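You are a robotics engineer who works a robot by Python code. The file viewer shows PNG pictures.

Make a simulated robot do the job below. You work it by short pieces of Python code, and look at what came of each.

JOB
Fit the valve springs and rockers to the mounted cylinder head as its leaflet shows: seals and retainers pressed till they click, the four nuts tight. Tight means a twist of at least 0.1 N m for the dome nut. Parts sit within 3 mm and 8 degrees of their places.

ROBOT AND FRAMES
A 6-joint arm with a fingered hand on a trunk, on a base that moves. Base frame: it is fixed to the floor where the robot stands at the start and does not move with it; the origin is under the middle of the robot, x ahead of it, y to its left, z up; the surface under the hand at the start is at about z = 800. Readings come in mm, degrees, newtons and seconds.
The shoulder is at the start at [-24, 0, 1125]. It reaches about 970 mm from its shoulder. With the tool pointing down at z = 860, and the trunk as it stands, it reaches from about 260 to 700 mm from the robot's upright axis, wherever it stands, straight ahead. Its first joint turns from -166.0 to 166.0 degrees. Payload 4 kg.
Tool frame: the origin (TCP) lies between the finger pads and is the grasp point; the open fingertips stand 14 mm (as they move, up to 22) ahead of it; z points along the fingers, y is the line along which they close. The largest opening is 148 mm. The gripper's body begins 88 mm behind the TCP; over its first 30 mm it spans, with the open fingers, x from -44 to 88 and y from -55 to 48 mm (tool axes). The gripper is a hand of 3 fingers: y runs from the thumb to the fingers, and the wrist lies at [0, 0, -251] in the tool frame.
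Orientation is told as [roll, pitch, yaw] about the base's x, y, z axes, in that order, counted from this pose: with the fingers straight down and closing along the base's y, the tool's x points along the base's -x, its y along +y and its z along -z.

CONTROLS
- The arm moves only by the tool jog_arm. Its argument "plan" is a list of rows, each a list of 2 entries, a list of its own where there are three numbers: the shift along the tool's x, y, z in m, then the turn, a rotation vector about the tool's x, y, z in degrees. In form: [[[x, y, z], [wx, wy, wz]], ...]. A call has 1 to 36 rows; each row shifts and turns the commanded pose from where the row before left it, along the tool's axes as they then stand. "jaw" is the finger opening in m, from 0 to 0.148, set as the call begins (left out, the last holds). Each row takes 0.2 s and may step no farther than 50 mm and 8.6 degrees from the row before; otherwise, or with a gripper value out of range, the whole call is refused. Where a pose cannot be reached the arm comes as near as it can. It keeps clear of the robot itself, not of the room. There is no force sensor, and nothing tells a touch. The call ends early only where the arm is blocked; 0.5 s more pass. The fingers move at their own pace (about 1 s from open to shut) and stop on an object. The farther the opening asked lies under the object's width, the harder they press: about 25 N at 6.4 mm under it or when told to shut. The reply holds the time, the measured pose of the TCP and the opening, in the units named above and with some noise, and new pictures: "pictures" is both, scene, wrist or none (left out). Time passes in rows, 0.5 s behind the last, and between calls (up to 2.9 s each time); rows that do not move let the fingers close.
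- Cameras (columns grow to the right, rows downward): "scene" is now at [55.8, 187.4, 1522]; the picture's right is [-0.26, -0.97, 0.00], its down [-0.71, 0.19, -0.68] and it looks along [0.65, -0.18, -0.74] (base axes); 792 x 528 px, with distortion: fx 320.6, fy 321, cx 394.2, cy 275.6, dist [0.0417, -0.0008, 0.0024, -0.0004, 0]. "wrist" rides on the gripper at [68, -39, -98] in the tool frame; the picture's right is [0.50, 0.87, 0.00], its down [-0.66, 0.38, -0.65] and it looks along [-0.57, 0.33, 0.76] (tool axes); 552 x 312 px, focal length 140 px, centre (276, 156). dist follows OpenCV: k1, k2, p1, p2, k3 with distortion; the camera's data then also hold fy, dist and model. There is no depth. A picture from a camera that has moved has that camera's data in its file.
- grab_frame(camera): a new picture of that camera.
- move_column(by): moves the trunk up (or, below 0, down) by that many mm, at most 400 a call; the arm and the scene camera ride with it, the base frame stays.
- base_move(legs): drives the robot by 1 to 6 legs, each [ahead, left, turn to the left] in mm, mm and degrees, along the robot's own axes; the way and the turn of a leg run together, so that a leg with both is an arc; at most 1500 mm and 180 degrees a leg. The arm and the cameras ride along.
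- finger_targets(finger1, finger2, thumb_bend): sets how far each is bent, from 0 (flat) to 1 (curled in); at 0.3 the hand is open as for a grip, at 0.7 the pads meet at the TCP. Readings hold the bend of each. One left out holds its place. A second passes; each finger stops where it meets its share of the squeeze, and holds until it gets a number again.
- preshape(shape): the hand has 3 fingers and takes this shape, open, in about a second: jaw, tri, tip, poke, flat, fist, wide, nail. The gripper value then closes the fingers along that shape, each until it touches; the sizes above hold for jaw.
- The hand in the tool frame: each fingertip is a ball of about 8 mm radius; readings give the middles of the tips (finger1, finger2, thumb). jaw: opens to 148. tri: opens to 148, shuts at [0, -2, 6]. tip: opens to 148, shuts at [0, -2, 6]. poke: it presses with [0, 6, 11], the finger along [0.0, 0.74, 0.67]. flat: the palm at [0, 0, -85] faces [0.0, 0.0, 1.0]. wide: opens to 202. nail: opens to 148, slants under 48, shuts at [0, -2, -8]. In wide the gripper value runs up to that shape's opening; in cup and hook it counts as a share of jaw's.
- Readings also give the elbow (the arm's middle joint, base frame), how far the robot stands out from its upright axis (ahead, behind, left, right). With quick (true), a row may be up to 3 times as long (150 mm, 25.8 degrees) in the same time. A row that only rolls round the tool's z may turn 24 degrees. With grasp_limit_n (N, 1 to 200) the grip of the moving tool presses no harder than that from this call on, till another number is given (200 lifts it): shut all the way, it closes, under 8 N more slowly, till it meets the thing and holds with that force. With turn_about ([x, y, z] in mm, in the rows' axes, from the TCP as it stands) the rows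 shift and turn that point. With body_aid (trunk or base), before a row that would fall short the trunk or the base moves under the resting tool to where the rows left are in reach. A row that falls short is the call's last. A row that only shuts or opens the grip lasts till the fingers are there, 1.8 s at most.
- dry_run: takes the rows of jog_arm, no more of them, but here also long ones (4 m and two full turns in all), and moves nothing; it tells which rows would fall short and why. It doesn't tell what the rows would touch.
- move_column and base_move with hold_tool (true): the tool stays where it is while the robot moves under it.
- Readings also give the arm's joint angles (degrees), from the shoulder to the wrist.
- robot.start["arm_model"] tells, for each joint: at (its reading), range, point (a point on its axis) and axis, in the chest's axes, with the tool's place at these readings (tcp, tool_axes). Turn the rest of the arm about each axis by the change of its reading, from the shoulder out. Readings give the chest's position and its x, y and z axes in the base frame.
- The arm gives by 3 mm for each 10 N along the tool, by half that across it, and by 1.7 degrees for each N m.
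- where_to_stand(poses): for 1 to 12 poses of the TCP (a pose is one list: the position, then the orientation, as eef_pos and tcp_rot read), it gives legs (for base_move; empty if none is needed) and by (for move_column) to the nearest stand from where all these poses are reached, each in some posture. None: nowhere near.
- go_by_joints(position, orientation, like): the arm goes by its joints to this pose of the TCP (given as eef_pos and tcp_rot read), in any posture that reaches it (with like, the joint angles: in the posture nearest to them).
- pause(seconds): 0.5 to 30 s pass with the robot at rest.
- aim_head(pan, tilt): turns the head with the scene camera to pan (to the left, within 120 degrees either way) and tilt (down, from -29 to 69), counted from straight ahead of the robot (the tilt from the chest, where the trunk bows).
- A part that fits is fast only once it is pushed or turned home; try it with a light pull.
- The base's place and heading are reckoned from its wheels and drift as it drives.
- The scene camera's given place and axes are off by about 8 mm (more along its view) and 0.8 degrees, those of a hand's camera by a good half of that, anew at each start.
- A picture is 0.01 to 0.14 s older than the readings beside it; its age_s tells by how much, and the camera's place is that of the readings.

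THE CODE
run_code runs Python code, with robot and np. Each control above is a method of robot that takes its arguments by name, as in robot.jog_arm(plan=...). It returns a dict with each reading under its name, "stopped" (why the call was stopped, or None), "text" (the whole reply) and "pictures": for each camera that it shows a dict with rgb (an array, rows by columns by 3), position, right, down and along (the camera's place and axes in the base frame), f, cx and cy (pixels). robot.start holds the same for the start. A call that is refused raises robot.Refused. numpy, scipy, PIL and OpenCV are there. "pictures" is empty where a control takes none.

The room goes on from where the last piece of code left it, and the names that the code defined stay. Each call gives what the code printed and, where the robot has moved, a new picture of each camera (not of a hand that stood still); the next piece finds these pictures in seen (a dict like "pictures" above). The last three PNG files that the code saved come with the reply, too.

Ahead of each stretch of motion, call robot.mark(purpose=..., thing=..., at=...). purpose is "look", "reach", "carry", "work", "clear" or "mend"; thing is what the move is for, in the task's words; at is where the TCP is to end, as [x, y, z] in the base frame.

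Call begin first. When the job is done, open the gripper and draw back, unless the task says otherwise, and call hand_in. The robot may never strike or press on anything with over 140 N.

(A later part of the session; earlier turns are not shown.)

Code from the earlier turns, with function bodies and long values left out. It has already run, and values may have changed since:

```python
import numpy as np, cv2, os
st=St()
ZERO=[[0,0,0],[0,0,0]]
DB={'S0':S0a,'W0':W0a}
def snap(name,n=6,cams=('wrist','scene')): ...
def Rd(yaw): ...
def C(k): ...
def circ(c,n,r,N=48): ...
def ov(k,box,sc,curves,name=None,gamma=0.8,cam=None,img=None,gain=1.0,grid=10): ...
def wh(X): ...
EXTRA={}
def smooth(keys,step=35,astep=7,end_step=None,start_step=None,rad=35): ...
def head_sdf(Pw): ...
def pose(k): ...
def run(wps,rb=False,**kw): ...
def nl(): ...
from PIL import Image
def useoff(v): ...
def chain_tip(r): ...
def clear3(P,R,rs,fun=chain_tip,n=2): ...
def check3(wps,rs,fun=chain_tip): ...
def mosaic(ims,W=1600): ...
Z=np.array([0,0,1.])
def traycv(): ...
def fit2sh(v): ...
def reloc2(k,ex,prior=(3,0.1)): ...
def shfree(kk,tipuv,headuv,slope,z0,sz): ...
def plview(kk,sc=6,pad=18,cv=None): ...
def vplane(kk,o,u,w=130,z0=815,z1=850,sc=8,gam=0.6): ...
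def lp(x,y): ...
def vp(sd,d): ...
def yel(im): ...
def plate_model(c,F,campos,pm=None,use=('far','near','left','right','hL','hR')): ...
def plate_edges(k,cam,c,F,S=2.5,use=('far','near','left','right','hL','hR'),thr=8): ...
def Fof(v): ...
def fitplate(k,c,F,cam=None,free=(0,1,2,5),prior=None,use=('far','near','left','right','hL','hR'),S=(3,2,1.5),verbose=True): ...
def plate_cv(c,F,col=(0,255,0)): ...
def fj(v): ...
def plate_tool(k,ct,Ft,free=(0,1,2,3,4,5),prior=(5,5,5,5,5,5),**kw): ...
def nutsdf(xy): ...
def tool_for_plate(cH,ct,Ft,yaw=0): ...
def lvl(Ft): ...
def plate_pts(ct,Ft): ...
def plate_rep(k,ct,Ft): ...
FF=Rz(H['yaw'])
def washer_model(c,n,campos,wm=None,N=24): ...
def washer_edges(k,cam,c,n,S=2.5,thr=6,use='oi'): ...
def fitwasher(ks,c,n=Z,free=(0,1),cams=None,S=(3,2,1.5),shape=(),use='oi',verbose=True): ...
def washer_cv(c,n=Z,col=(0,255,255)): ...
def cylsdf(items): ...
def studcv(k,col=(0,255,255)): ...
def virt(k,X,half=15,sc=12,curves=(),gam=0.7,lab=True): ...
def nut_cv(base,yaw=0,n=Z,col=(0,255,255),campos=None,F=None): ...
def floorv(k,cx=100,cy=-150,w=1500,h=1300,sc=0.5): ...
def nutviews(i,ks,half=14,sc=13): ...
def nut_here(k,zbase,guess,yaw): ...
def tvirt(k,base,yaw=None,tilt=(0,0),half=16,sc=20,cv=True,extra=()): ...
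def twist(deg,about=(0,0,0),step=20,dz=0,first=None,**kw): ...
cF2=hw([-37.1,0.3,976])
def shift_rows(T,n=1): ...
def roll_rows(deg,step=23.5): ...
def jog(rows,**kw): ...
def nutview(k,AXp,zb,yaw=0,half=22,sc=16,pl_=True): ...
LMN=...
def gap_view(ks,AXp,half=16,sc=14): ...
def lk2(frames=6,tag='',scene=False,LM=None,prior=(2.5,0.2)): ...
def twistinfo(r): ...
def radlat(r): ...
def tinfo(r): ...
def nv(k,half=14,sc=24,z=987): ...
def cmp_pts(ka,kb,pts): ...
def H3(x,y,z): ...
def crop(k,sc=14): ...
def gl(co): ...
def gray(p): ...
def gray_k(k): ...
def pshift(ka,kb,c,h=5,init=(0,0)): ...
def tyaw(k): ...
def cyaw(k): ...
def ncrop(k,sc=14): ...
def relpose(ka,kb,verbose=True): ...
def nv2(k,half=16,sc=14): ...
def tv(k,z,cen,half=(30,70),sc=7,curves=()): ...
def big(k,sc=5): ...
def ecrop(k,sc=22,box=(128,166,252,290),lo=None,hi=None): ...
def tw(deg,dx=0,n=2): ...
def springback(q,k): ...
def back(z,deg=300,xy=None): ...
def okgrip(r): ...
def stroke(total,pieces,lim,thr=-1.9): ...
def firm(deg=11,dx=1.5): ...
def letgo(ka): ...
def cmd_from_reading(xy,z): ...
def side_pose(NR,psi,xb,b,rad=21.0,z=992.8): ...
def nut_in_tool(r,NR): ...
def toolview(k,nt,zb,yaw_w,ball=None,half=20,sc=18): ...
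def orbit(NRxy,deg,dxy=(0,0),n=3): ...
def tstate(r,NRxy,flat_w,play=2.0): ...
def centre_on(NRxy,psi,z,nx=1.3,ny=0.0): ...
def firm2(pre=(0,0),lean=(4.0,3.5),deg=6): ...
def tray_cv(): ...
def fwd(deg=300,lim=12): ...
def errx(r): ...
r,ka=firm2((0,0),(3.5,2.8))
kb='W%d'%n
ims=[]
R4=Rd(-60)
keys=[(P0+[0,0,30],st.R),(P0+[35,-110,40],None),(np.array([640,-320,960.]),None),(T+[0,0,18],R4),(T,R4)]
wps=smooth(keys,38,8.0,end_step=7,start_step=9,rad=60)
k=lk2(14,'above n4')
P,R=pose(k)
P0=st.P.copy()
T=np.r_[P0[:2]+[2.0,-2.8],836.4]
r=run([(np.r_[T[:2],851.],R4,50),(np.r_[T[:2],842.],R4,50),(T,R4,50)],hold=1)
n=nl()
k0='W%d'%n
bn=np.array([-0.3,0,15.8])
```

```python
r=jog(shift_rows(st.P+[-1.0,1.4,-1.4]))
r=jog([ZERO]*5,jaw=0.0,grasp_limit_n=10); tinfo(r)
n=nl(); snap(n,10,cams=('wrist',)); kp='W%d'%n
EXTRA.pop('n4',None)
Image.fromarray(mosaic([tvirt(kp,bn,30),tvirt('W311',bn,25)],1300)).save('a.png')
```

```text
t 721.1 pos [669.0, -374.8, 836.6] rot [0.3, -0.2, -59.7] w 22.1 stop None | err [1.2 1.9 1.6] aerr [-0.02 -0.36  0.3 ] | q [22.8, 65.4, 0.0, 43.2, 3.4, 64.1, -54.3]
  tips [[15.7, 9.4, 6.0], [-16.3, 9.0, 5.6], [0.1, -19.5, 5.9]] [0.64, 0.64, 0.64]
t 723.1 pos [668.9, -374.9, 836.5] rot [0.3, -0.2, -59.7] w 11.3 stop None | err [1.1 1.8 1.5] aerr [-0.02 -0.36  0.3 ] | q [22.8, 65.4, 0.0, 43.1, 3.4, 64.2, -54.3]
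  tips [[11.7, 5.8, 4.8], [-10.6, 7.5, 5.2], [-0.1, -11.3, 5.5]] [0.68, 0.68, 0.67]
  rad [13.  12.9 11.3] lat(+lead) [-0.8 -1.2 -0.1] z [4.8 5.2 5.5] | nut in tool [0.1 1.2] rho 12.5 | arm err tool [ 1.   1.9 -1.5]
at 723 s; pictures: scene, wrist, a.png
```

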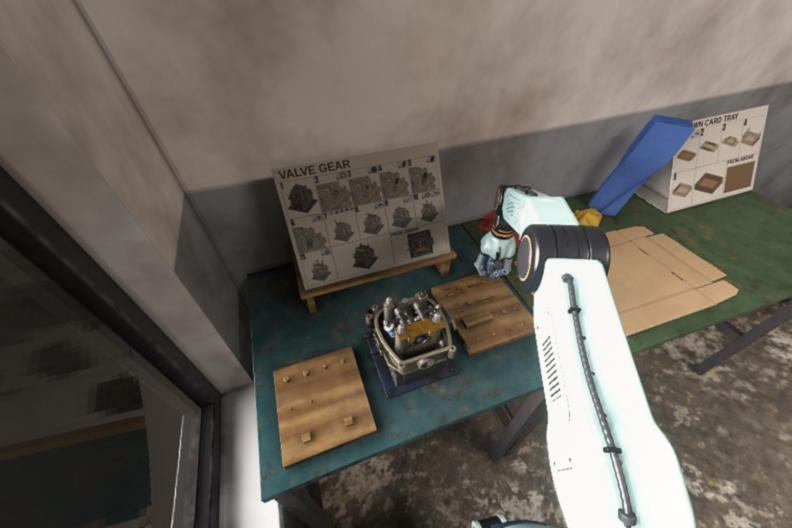

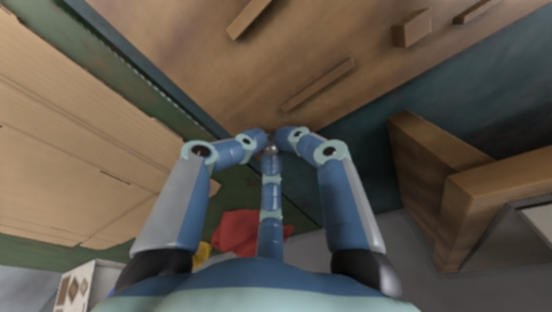

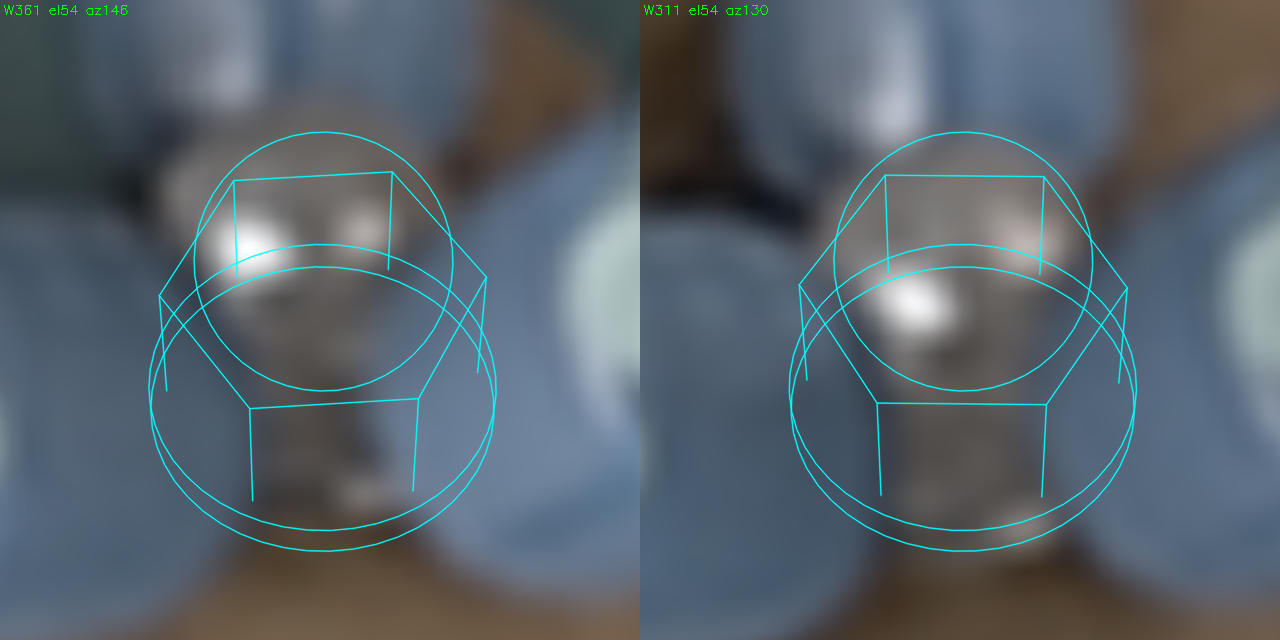

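```python
AX=AX4=H3(37.4,-40.1,0)
robot.mark(purpose='carry',thing='dome nut 4',at=[float(x) for x in AX+[0,0,995]])
P0=st.P.copy(); r=run([(P0+[0,0,z],R4,50) for z in (1.2,2.7,5,9,15)]); tinfo(r)
n=nl(); snap(n,10,cams=('wrist',)); k='W%d'%n
bn=np.array([-0.4,1.0,14.6])
Image.fromarray(mosaic([tvirt(k,bn,30),tvirt(k,bn,cv=False)],1300)).save('a.png')
```

```text
t 724.5 pos [668.4, -377.0, 850.4] rot [0.3, -0.2, -59.7] w 11.3 stop None | err [ 0.6 -0.3  0.4] aerr [-0.02 -0.36  0.3 ] | q [22.9, 64.2, 0.0, 43.4, 3.4, 65.1, -54.4]
  tips [[11.7, 5.8, 4.8], [-10.6, 7.5, 5.2], [-0.1, -11.3, 5.5]] [0.68, 0.68, 0.67]
  rad [13.  12.9 11.3] lat(+lead) [-0.8 -1.2 -0.1] z [4.8 5.2 5.5] | nut in tool [0.1 1.2] rho 12.5 | arm err tool [-0.6  0.4 -0.4]
at 725 s; pictures: scene, wrist, a.png
```

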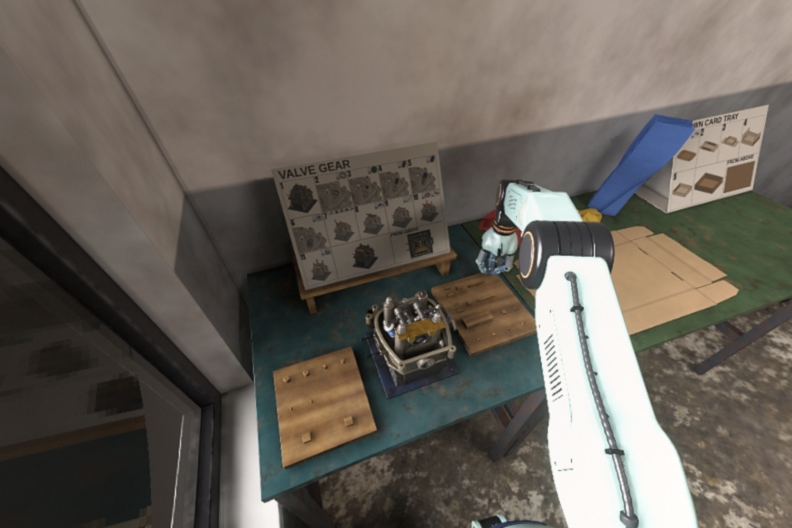

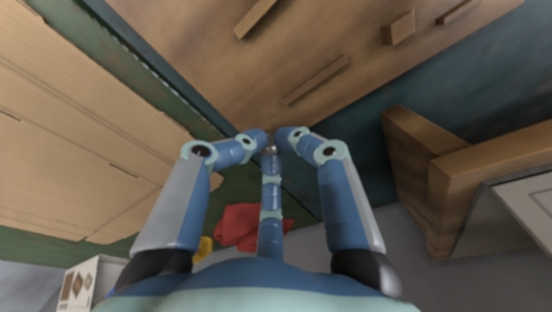

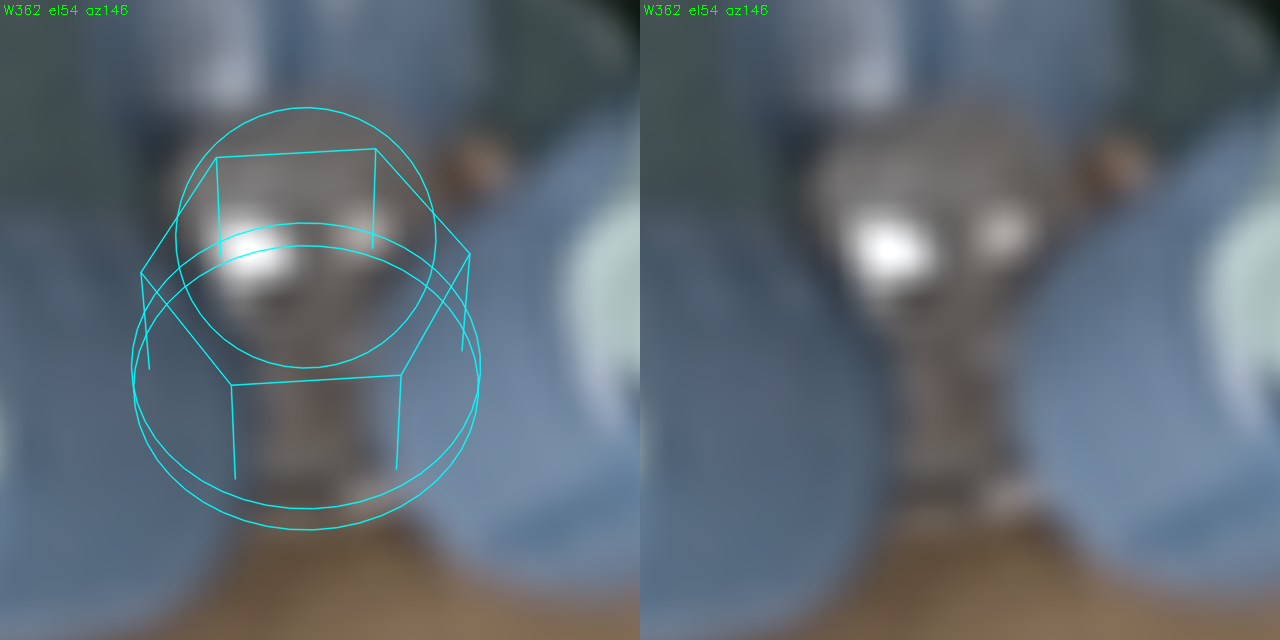

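```python
Rs=Rd(72); useoff([2.0,-0.8,3.2])
T=AX+[0,0,988]-Rs@bn; print(T)
P0=st.P.copy()
keys=[(P0+[-3,3,25],None),(np.array([630,-320,945.]),None),(np.array([565,-200,1030.]),None),(T+[5,-22,26],None),(T+[0,0,8],Rs),(T,Rs)]
wps=smooth(keys,30,8.2,end_step=5,start_step=10,rad=60)
check3(wps[:-1],(13,)*3)
print([round(min(float(v[0]) for v in head_sdf((w[0]+w[1]@bn)[None]).values()),0) for w in wps])
print('sweep',min(clear3(AX+[0,0,991.5],Rd(y),(21.5,)*3,chain_tip,1)[0] for y in range(-250,80,10)))
r=run(wps,hold=1); tinfo(r)
k=lk2(12,'n4 over stud',LM=LMN); P,R=pose(k); print('nut base H',wh((P+R@bn)[None]))
Image.fromarray(mosaic([tvirt(k,bn,30,half=20,sc=18,extra=studcv(k,(0,255,0))),tvirt(k,bn,cv=False,half=20,sc=18)])).save('a.png')
Image.fromarray(ov(k,(150,20,420,230),5.5,plate_cv(cF2,FF)+studcv(k),grid=10,gamma=0.7)).save('b.png')
```

```text
[ 533.24 -106.18 1002.6 ]
rows 18 min clear (14.0, 'stud', 'f1l2') at row 17
[27.0, 46.0, 59.0, 75.0, 87.0, 91.0, 99.0, 111.0, 125.0, 116.0, 111.0, 103.0, 86.0, 68.0, 49.0, 32.0, 19.0, 12.0, 6.0]
sweep (5.7, 'wall', 'f0l2')
t 728.7 pos [530.1, -104.8, 1001.7] rot [-0.3, -0.3, 72.1] w 11.3 stop None | err [-3.14  1.38 -0.9 ] aerr [ 0.19 -0.38  0.1 ] | q [-0.1, 20.7, 0.0, 100.2, 0.3, 51.3, -162.1]
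  tips [[11.7, 5.8, 4.8], [-10.6, 7.5, 5.2], [-0.1, -11.3, 5.5]] [0.68, 0.68, 0.67]
  rad [13.  12.9 11.3] lat(+lead) [-0.8 -1.2 -0.1] z [4.8 5.2 5.5] | nut in tool [0.1 1.2] rho 12.5 | arm err tool [-0.3  3.4  0.9]
  loc W363 [ 0.16 -1.94 -1.46  0.19 -0.11 -0.02] n {'rim': 2, 'table': 14, 'leaf': 31} med 0.18 sd [0.45 0.27 0.18]
  true [ 531.97 -105.79 1001.71] true-cmd [-1.27  0.39 -0.89] raw [ 0.73 -0.41  2.31]
  TCP H [  36.93  -40.36 1001.71] n4 over stud
nut base H [[ 36.25 -39.48 987.11]]
at 729 s; pictures: scene, wrist, a.png, b.png
```

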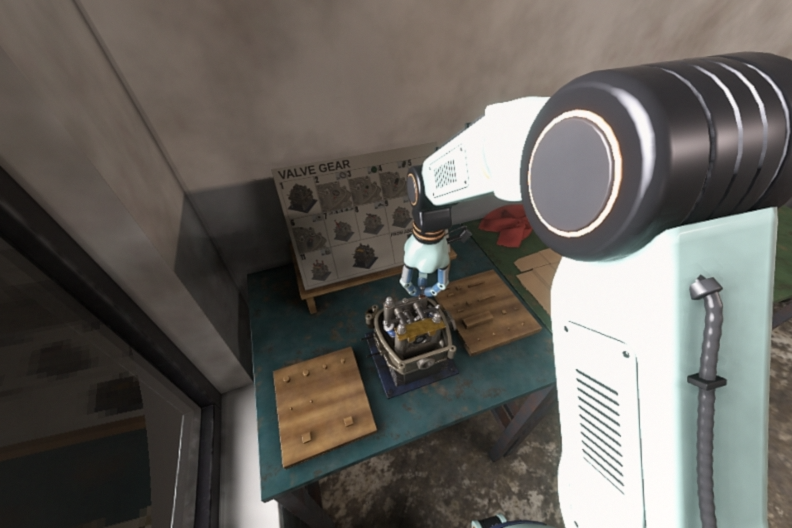

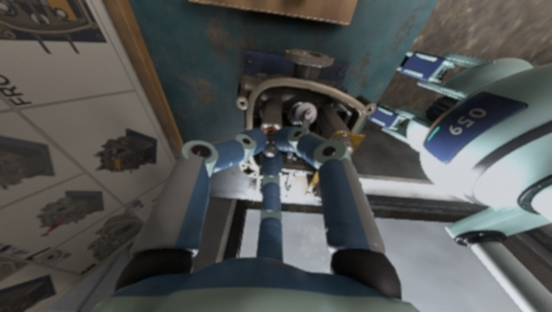

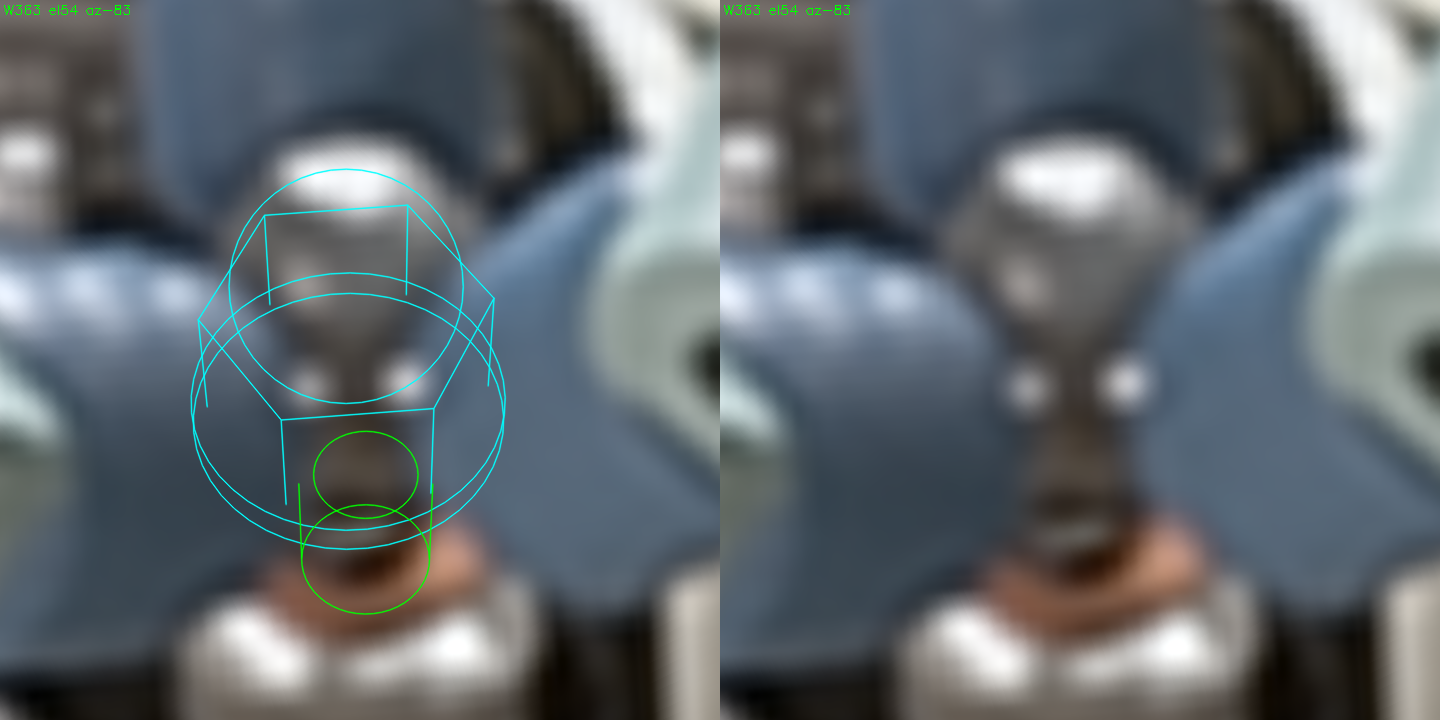

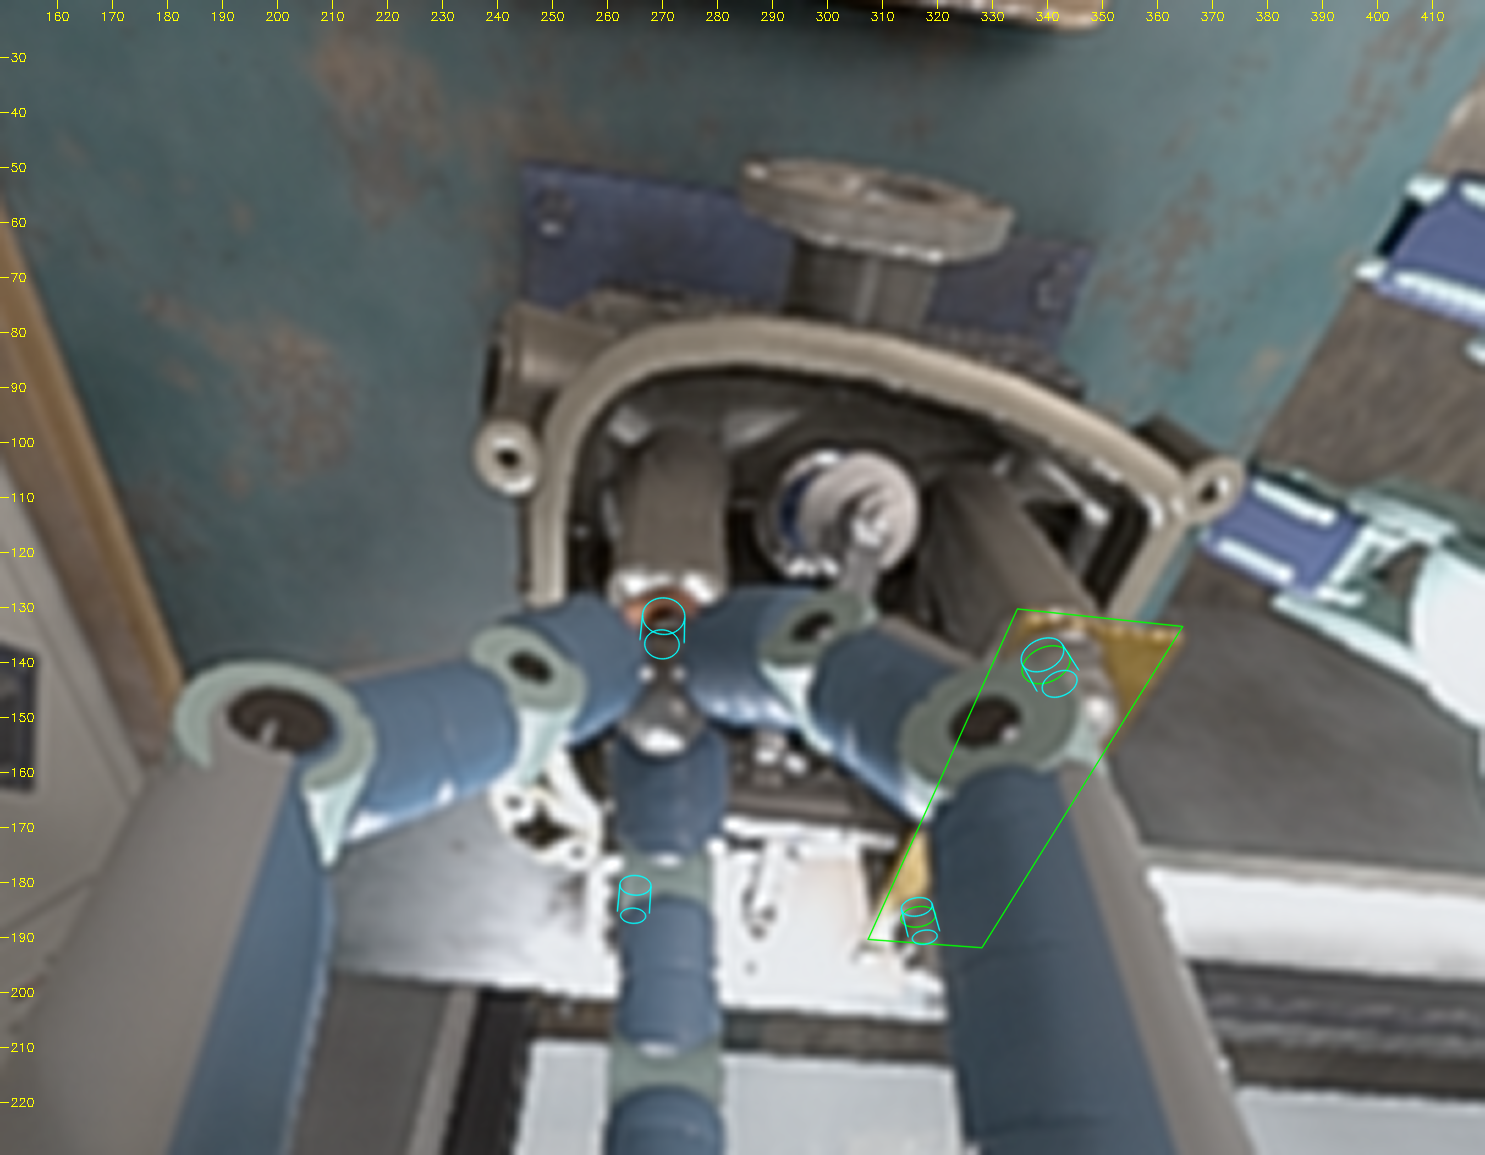

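```python
print(st.P, st.off, st.lead, st.R)
print(tinfo(st.last))
```

```text
[ 533.24 -106.18 1002.6 ] [ 2.  -0.8  3.2] 0.0 [[-0.31 -0.95  0.  ]
 [-0.95  0.31 -0.  ]
 [-0.    0.   -1.  ]]
  rad [13.  12.9 11.3] lat(+lead) [-0.8 -1.2 -0.1] z [4.8 5.2 5.5] | nut in tool [0.1 1.2] rho 12.5 | arm err tool [-0.3  3.4  0.9]
None
at 729 s; pictures: none, as the robot has not moved
```

```python
print(AX4, st.last['eef_pos'], st.last['tcp_rot'])
print(nl())
for i,(P,R,r) in enumerate(st.log[-60:]):
    print(len(st.log)-60+i, r.get('time',r.get('t')), P.round(1), np.array(r['eef_pos']).round(1), np.round(r['tcp_rot'],1), r.get('opening'))
```

```text
[ 532.41 -105.49    0.  ] [530.1, -104.8, 1001.7] [-0.3, -0.3, 72.1]
364
337 None [451.  -31.8 992.6] [449.4 -32.2 992.6] [   0.3    0.1 -159.5] None
338 None [452.8 -31.5 992.6] [449.4 -31.3 990.8] [  -0.1    0.1 -170.5] None
339 None [452.8 -31.5 992.6] [452.2 -30.5 991. ] [   0.1    0.2 -170.6] None
340 None [449.5 -48.1 992.8] [445.9 -47.6 992.3] [   0.2   -0.2 -155.8] None
341 None [456.  -46.7 994.1] [453.4 -43.4 993.6] [   0.1    0.1 -155.6] None
342 None [445.9 -52.8 994.1] [441.1 -46.7 994.7] [  0.    0.1 170. ] None
343 None [447.9 -53.2 994.1] [441.9 -45.  993.1] [ -0.3   0.  170. ] None
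344 None [442.3 -34.8 994.1] [439.5 -33.1 993.7] [ -0.2   0.1 169.2] None
345 None [442.3 -34.8 994.1] [441.8 -34.  994. ] [ -0.1   0.1 169.1] None
346 None [450.  -33.2 992.9] [449.1 -32.5 991.3] [  -0.1    0.  -163. ] None
347 None [453.9 -32.4 992.9] [449.2 -31.3 991.8] [   0.    -0.3 -168.6] None
348 None [457.3 -31.8 992.9] [451.1 -31.1 990.8] [   0.    -0.5 -168.5] None
349 None [458.8 -31.5 992.9] [451.7 -31.8 990.6] [   0.    -0.6 -168.5] None
350 None [451.4 -32.9 992.9] [449.5 -31.6 991.5] [   0.    -0.1 -168.5] None
351 None [ 455.6 -111.4  992.9] [ 453.6 -110.1  992.4] [  -0.1    0.1 -169.8] None
352 None [ 457.3 -112.4  992.9] [ 455.3 -111.8  992.6] [  -0.1    0.1 -169.8] None
353 None [ 463.8 -112.   992.9] [ 457.5 -110.5  992.2] [   0.2    0.  -175.6] None
354 None [ 458.3 -112.4  992.9] [ 456.  -112.6  991.3] [   0.     0.3 -175.4] None
355 None [ 656.5 -330.5  859. ] [ 656.2 -331.   860.4] [  0.1   0.  -24.9] None
356 None [ 657.  -328.2  838.6] [ 658.1 -329.   841.2] [  0.1  -0.1 -24.9] None
357 None [ 657.  -328.2  838.6] [ 658.3 -329.3  840.9] [  0.   -0.1 -24.9] None
358 None [ 663.5 -327.6  839.8] [ 663.3 -327.9  842.1] [  0.1  -0.1 -24.9] None
359 None [ 663.5 -327.6  838.5] [ 663.3 -327.8  841.7] [  0.1  -0.1 -24.9] None
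360 None [ 663.  -327.6  835.6] [ 663.8 -328.4  835.9] [  0.1  -0.1 -24.9] None
361 None [ 663.  -327.6  835.6] [ 663.9 -328.4  835.9] [  0.1  -0.1 -24.9] None
362 None [ 663.  -327.6  857.6] [ 663.7 -329.1  858.6] [  0.1  -0.1 -24.9] None
363 None [ 664.3 -326.3  835.5] [ 664.4 -327.   835.8] [  0.1  -0.1 -24.9] None
364 None [ 664.3 -326.3  835.5] [ 664.4 -327.1  835.9] [  0.1  -0.1 -24.9] None
365 None [ 664.3 -326.3  844.5] [ 664.8 -328.3  844.9] [  0.1  -0.1 -24.9] None
366 None [ 525.8  -26.  1002.9] [ 526.1  -24.7 1002.6] [-0.5 -0.1 80. ] None
367 None [524.6 -26.3 993.1] [524.4 -24.8 995.8] [-0.6 -0.2 79.9] None
368 None [524.6 -26.3 993.1] [525.9 -27.1 995.4] [  0.5  -0.1 -79.8] None
369 None [524.6 -26.3 992.4] [525.1 -25.  994.4] [ -0.2   0.2 118.3] None
370 None [524.6 -26.3 999.4] [525.3 -25.7 995.8] [  0.    0.1 118.2] None
371 None [525.7 -25.7 995.3] [525.7 -25.3 995.7] [-0.3  0.  58.5] None
372 None [525.7 -25.7 995.3] [526.  -25.7 995. ] [ -0.2   0.4 118. ] None
373 None [525.7 -25.7 994.3] [525.5 -25.3 995.2] [-0.1  0.  58.6] None
374 None [525.7 -25.7 994.3] [524.6 -25.  992.8] [ -0.1   0.2 117.8] None
375 None [525.7 -25.7 993.3] [524.6 -24.7 993. ] [-0.2  0.  58.3] None
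376 None [525.7 -25.7 993.3] [525.7 -24.9 992.9] [   0.1    0.  -127.1] None
377 None [525.7 -25.7 993.3] [525.4 -24.8 992.6] [ -0.3   0.  118. ] None
378 None [525.7 -25.7 992.2] [525.5 -25.7 992.7] [-0.1  0.1 58.5] None
379 None [525.7 -25.7 992.2] [525.4 -25.1 990.7] [  0.1  -0.1 -92. ] None
380 None [525.7 -25.7 992.2] [525.6 -26.5 991. ] [   0.1    0.  -162. ] None
381 None [525.7 -25.7 992.2] [524.  -25.4 989.6] [  0.2   0.3 153.4] None
382 None [529.7 -27.7 992.2] [526.1 -26.8 990.2] [  0.2   0.2 153.6] None
383 None [529.2 -28.4 992.2] [525.9 -27.2 990.3] [ -0.1  -0.1 142.6] None
384 None [528.6 -29.1 992.2] [525.9 -26.8 990.1] [ -0.3  -0.1 131.6] None
385 None [527.9 -29.6 992.2] [527.4 -32.2 991.7] [ -0.2  -0.3 120.5] None
386 None [524.7 -26.5 992. ] [524.8 -25.7 992.7] [   0.1    0.3 -151.7] None
387 None [524.2 -26.6 992. ] [524.8 -25.6 992.6] [   0.     0.4 -164. ] None
388 None [530.4 -25.6 992. ] [525.4 -25.7 991.6] [   0.1   -0.5 -169.5] None
389 None [532.  -25.3 992. ] [525.7 -25.6 991.5] [   0.1   -0.5 -169.4] None
390 None [525.6 -26.4 992. ] [530.3 -20.9 991.8] [   0.     0.5 -169.6] None
391 None [ 666.8 -375.3  857. ] [ 666.6 -372.4  857.4] [  0.3  -0.3 -59.6] None
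392 None [ 668.8 -378.1  836.4] [ 669.6 -378.2  838. ] [  0.3  -0.1 -59.7] None
393 None [ 667.8 -376.7  835. ] [ 669.  -374.8  836.6] [  0.3  -0.2 -59.7] None
394 None [ 667.8 -376.7  835. ] [ 668.9 -374.9  836.5] [  0.3  -0.2 -59.7] None
395 None [ 667.8 -376.7  850. ] [ 668.4 -377.   850.4] [  0.3  -0.2 -59.7] None
396 None [ 533.2 -106.2 1002.6] [ 530.1 -104.8 1001.7] [-0.3 -0.3 72.1] None
at 729 s; pictures: none, as the robot has not moved
```

```python
k='W363'
P,R=pose(k); b=P+R@np.array([-0.4,1.0,14.6]); print(P,b,wh(b[None]), b[:2]-AX4[:2])
im=mosaic([virt(k,AX4+[0,0,984],22,18,[(circ(AX4+[0,0,976.5],Z,8),(0,255,255))]+nut_cv(b,72,campos=C(k)['position'])),virt(k,AX4+[0,0,984],22,18)])
Image.fromarray(im).save('a.png')
Image.fromarray(np.clip(C(k)['f32'],0,255).astype(np.uint8)[::-1,::-1]).resize((1656,936),Image.BICUBIC).save('b.png')
```

```text
[ 531.97 -105.79 1001.71] [ 531.21 -104.97  987.11] [[ 36.25 -39.48 987.11]] [-1.2   0.52]
at 729 s; pictures: a.png, b.png
```

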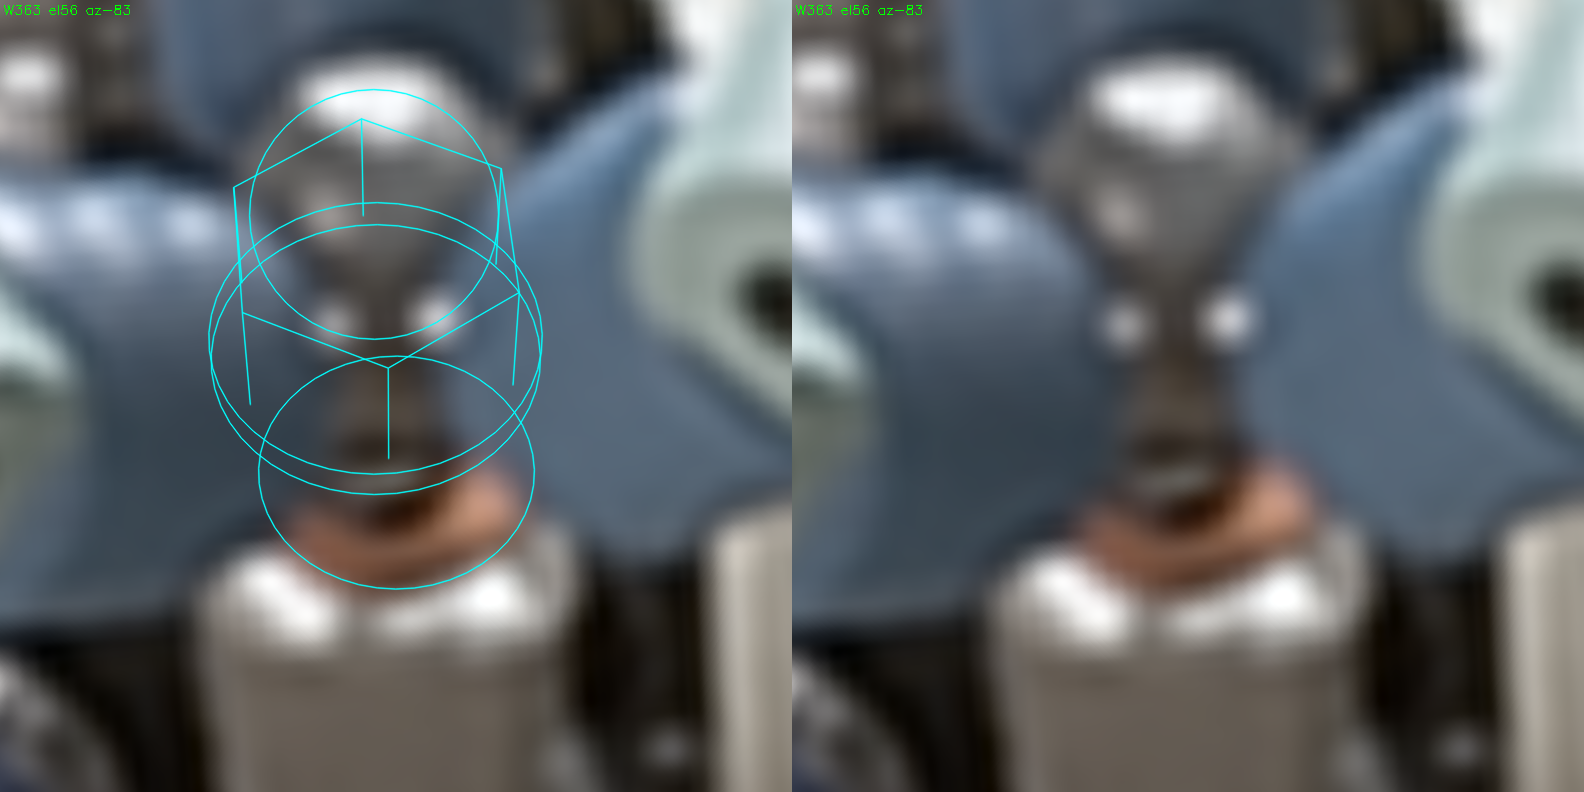

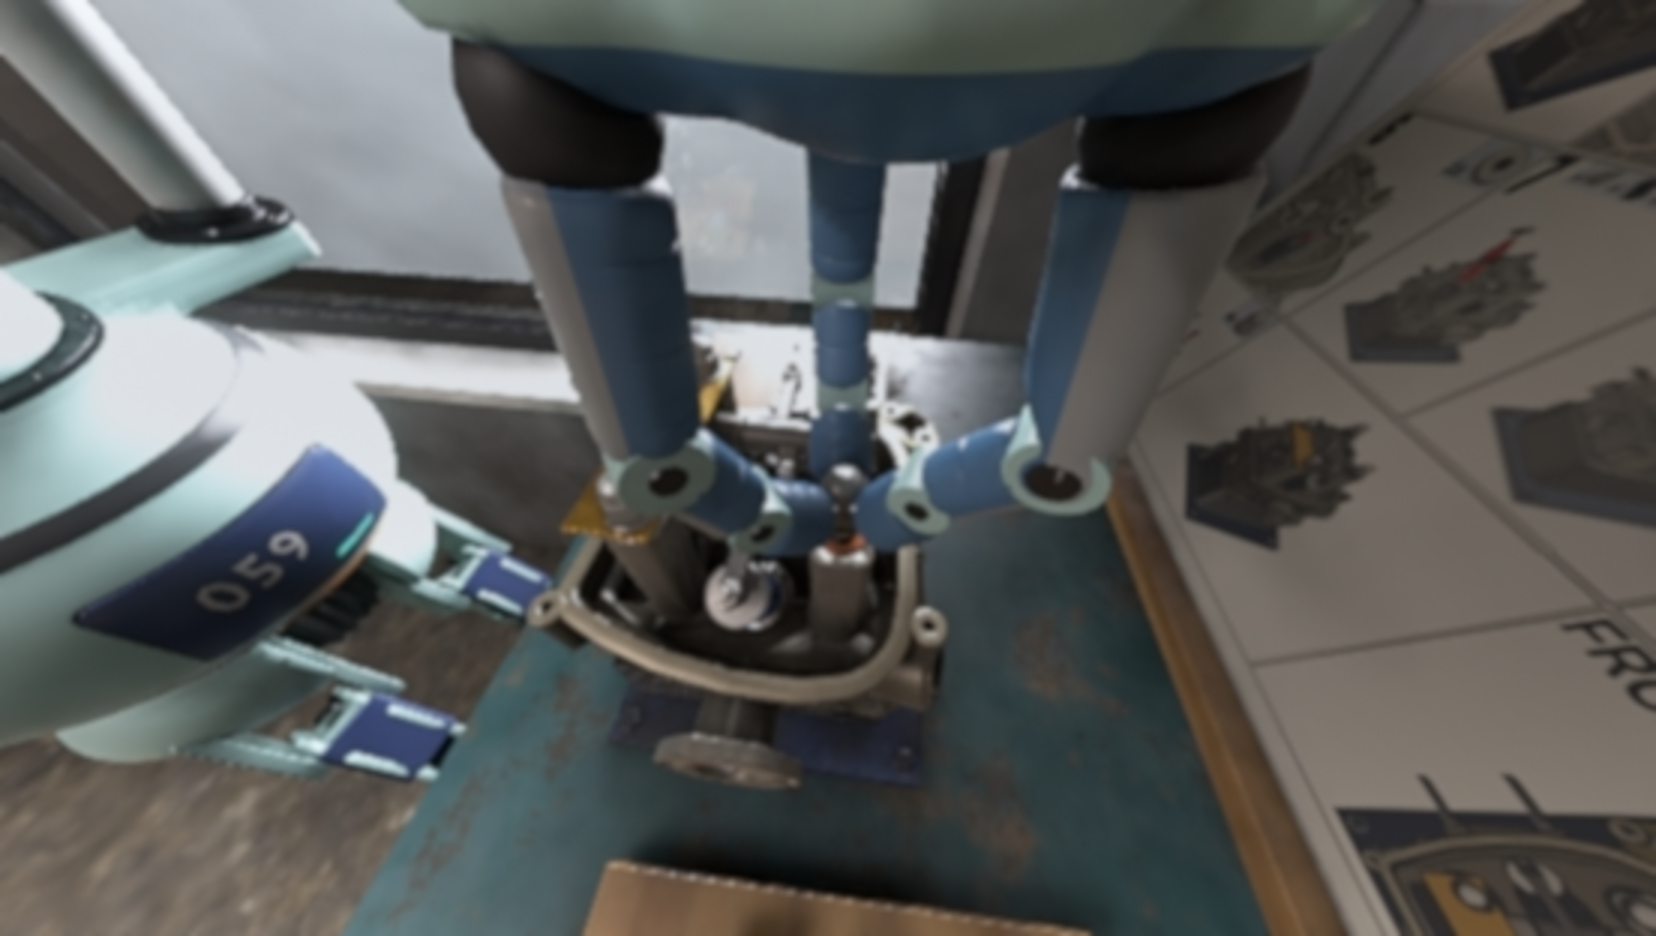

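```python
T=np.array([st.P[0]+0.7,st.P[1]-0.4,993.1])
robot.mark(purpose='carry',thing='dome nut 4',at=[float(x) for x in T])
rows=shift_rows(np.r_[T[:2],st.P[2]-2.5])+shift_rows(np.r_[T[:2],996.0])+shift_rows(T)+[ZERO]
r=jog(rows); tinfo(r)
k=lk2(8)
P,R=pose(k); b=P+R@np.array([-0.4,1.0,14.6]); print(P,b,wh(b[None]), b[:2]-AX4[:2])
im=mosaic([virt(k,AX4+[0,0,984],22,18,[(circ(AX4+[0,0,976.5],Z,8),(0,255,255))]+nut_cv(b,72,campos=C(k)['position'])),virt(k,AX4+[0,0,984],22,18)])
Image.fromarray(im).save('a.png')
```

```text
t 729.6 pos [531.5, -106.0, 996.3] rot [-0.5, -0.3, 72.1] w 12.0 stop None | err [-2.44  0.58  3.2 ] aerr [ 0.13 -0.57  0.1 ] | q [0.0, 21.2, 0.0, 100.4, 0.2, 50.3, -162.2]
  tips [[10.6, 4.8, 4.9], [-9.6, 6.2, 4.7], [-0.1, -11.3, 5.5]] [0.68, 0.68, 0.67]
  rad [11.6 11.4 11.3] lat(+lead) [-1.1 -0.6 -0.1] z [4.9 4.7 5.5] | nut in tool [0.1 0.2] rho 11.5 | arm err tool [ 0.2  2.5 -3.2]
  loc W364 [-0.57 -1.91  0.38  0.24 -0.01 -0.02] n {'rim': 2, 'table': 13, 'leaf': 27} med 0.18 sd [0.49 0.28 0.19]
  true [ 532.59 -106.87  996.2 ] raw [ 0.65 -1.09  6.3 ]
  TCP H [ 37.46 -41.49 996.2 ] 
[ 532.59 -106.87  996.2 ] [ 531.89 -106.06  981.6 ] [[ 36.83 -40.62 981.6 ]] [-0.53 -0.57]
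at 730 s; pictures: scene, wrist, a.png
```

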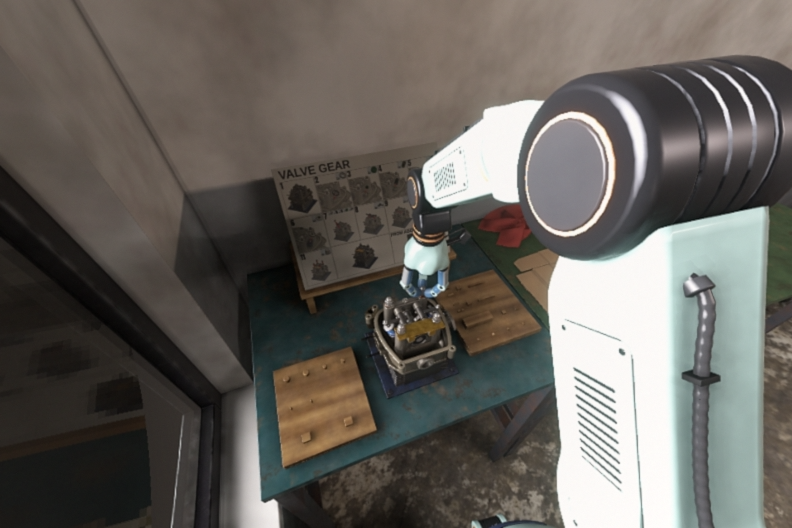

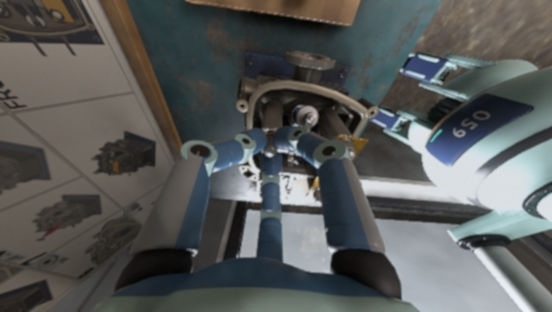

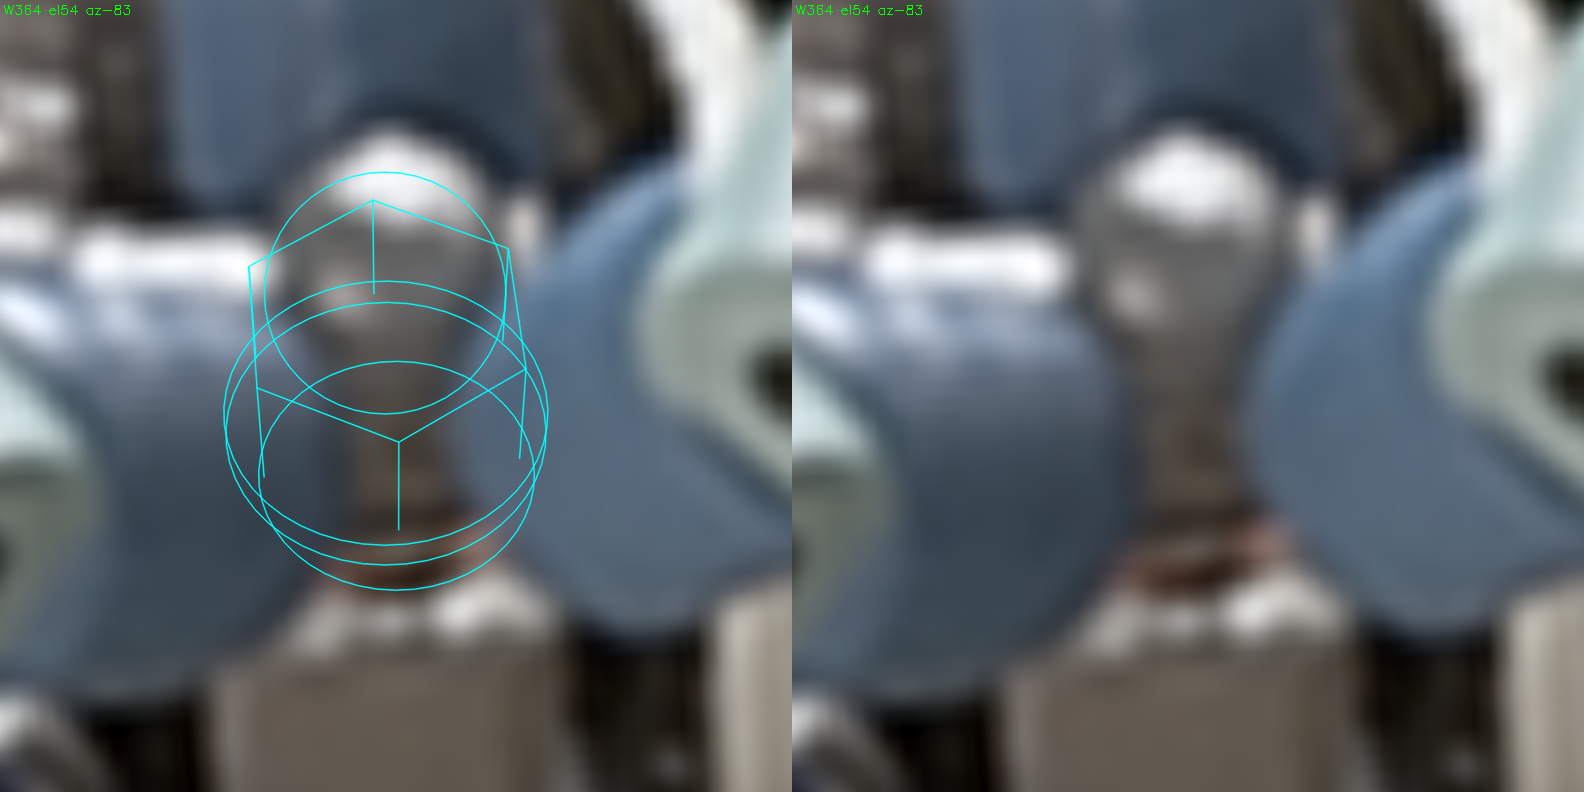

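```python
for i in range(366,381):
    P_,R_,r_=st.log[i]; a,b_,c=radlat(r_); print(i,P_.round(1),np.array(r_['eef_pos']).round(1),np.round(r_['tcp_rot'],1),a.round(1),b_.round(1),c)
for i in range(393,398):
    P_,R_,r_=st.log[i]; a,b_,c=radlat(r_); print(i,P_.round(1),np.array(r_['eef_pos']).round(1),np.round(r_['tcp_rot'],1),a.round(1),b_.round(1),c)
ks=[k_ for k_ in DB if k_[0]=='W' and k_[1:].isdigit() and int(k_[1:])>=340]
for k_ in ks: print(k_, np.round(DB[k_]['state']['eef_pos'],1), np.round(DB[k_]['state']['tcp_rot'],1))
```

```text
366 [ 525.8  -26.  1002.9] [ 526.1  -24.7 1002.6] [-0.5 -0.1 80. ] [13.5 13.  12. ] [ 0.8  0.5 -0.2] [4.8 5.9 5. ]
367 [524.6 -26.3 993.1] [524.4 -24.8 995.8] [-0.6 -0.2 79.9] [12.5 10.6 12.8] [-0.6  0.8 -0.3] [5.9 5.2 5. ]
368 [524.6 -26.3 993.1] [525.9 -27.1 995.4] [  0.5  -0.1 -79.8] [12.3 11.9 11.7] [ 1.2 -0.8 -0.4] [5.3 4.7 5.5]
369 [524.6 -26.3 992.4] [525.1 -25.  994.4] [ -0.2   0.2 118.3] [13.4 11.5 12.7] [-1.3 -0.5 -0.4] [4.3 4.6 4.2]
370 [524.6 -26.3 999.4] [525.3 -25.7 995.8] [  0.    0.1 118.2] [11.8 10.9 13.2] [-0.2 -0.1 -0. ] [4.7 5.  6.3]
371 [525.7 -25.7 995.3] [525.7 -25.3 995.7] [-0.3  0.  58.5] [20.1 19.8 20.8] [-0.5  0.  -0.8] [6.5 5.9 4.9]
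372 [525.7 -25.7 995.3] [526.  -25.7 995. ] [ -0.2   0.4 118. ] [13.  11.5 11.9] [-0.5 -0.3 -0.3] [6.1 6.1 5. ]
373 [525.7 -25.7 994.3] [525.5 -25.3 995.2] [-0.1  0.  58.6] [21.6 21.2 22.4] [-0.4 -0.3 -0.8] [6.5 6.5 5.4]
374 [525.7 -25.7 994.3] [524.6 -25.  992.8] [ -0.1   0.2 117.8] [12.3 11.6 12.4] [ 0.1 -0.1  0.2] [5.8 5.4 6. ]
375 [525.7 -25.7 993.3] [524.6 -24.7 993. ] [-0.2  0.  58.3] [22.2 21.9 20.8] [0.1 0.4 0.7] [5.8 5.5 6.5]
376 [525.7 -25.7 993.3] [525.7 -24.9 992.9] [   0.1    0.  -127.1] [12.9 13.9 12.6] [ 0.7 -0.4 -0. ] [6.  6.  5.8]
377 [525.7 -25.7 993.3] [525.4 -24.8 992.6] [ -0.3   0.  118. ] [12.6 11.7 12.6] [-0.2 -0.5 -0. ] [6.  4.5 5.8]
378 [525.7 -25.7 992.2] [525.5 -25.7 992.7] [-0.1  0.1 58.5] [22.6 21.5 20.9] [ 0.3 -0.3 -0.1] [6.2 5.9 5.9]
379 [525.7 -25.7 992.2] [525.4 -25.1 990.7] [  0.1  -0.1 -92. ] [12.2 11.9 12.9] [ 0.2  0.2 -0.3] [5.5 6.2 4.8]
380 [525.7 -25.7 992.2] [525.6 -26.5 991. ] [   0.1    0.  -162. ] [12.2 11.7 12.5] [ 0.2 -0.4  0.4] [5.5 5.  5.6]
393 [ 667.8 -376.7  835. ] [ 669.  -374.8  836.6] [  0.3  -0.2 -59.7] [18.3 18.6 19.5] [0.3 0.4 0.1] [6.  5.6 5.9]
394 [ 667.8 -376.7  835. ] [ 668.9 -374.9  836.5] [  0.3  -0.2 -59.7] [13.  12.9 11.3] [-0.8 -1.2 -0.1] [4.8 5.2 5.5]
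395 [ 667.8 -376.7  850. ] [ 668.4 -377.   850.4] [  0.3  -0.2 -59.7] [13.  12.9 11.3] [-0.8 -1.2 -0.1] [4.8 5.2 5.5]
396 [ 533.2 -106.2 1002.6] [ 530.1 -104.8 1001.7] [-0.3 -0.3 72.1] [13.  12.9 11.3] [-0.8 -1.2 -0.1] [4.8 5.2 5.5]
397 [ 533.9 -106.6  993.1] [ 531.5 -106.   996.3] [-0.5 -0.3 72.1] [11.6 11.4 11.3] [-1.1 -0.6 -0.1] [4.9 4.7 5.5]
W340 [ 663.7 -329.1  858.6] [  0.1  -0.1 -24.9]
W341 [ 663.7 -329.1  858.6] [  0.1  -0.1 -24.9]
W342 [ 664.4 -327.   835.8] [  0.1  -0.1 -24.9]
W343 [ 664.4 -327.1  835.9] [  0.1  -0.1 -24.9]
W344 [ 664.8 -328.3  844.9] [  0.1  -0.1 -24.9]
W345 [ 526.1  -24.7 1002.6] [-0.5 -0.1 80. ]
W346 [524.4 -24.8 995.8] [-0.6 -0.2 79.9]
W347 [525.9 -27.1 995.4] [  0.5  -0.1 -79.8]
W348 [525.1 -25.  994.4] [ -0.2   0.2 118.3]
W349 [525.3 -25.7 995.8] [  0.    0.1 118.2]
W350 [525.7 -25.3 995.7] [-0.3  0.  58.5]
W351 [524.6 -24.7 993. ] [-0.2  0.  58.3]
W352 [525.4 -24.8 992.6] [ -0.3   0.  118. ]
W353 [524.  -25.4 989.6] [  0.2   0.3 153.4]
W354 [526.1 -26.8 990.2] [  0.2   0.2 153.6]
W355 [527.4 -32.2 991.7] [ -0.2  -0.3 120.5]
W356 [524.8 -25.7 992.7] [   0.1    0.3 -151.7]
W357 [525.4 -25.7 991.6] [   0.1   -0.5 -169.5]
W358 [525.7 -25.6 991.5] [   0.1   -0.5 -169.4]
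W359 [ 666.6 -372.4  857.4] [  0.3  -0.3 -59.6]
W360 [ 669.6 -378.2  838. ] [  0.3  -0.1 -59.7]
W361 [ 668.9 -374.9  836.5] [  0.3  -0.2 -59.7]
W362 [ 668.4 -377.   850.4] [  0.3  -0.2 -59.7]
W363 [ 530.1 -104.8 1001.7] [-0.3 -0.3 72.1]
W364 [ 531.5 -106.   996.3] [-0.5 -0.3 72.1]
at 730 s; pictures: none, as the robot has not moved
```

```python
im=mosaic([ecrop('W345',16,(118,170,248,294)),ecrop('W346',16,(118,170,248,294)),ecrop('W363',16,(118,170,248,294)),ecrop('W364',16,(118,170,248,294))])
Image.fromarray(im).save('a.png'); print(im.shape)
```

```text
(1664, 1472, 3)
at 730 s; pictures: a.png
```

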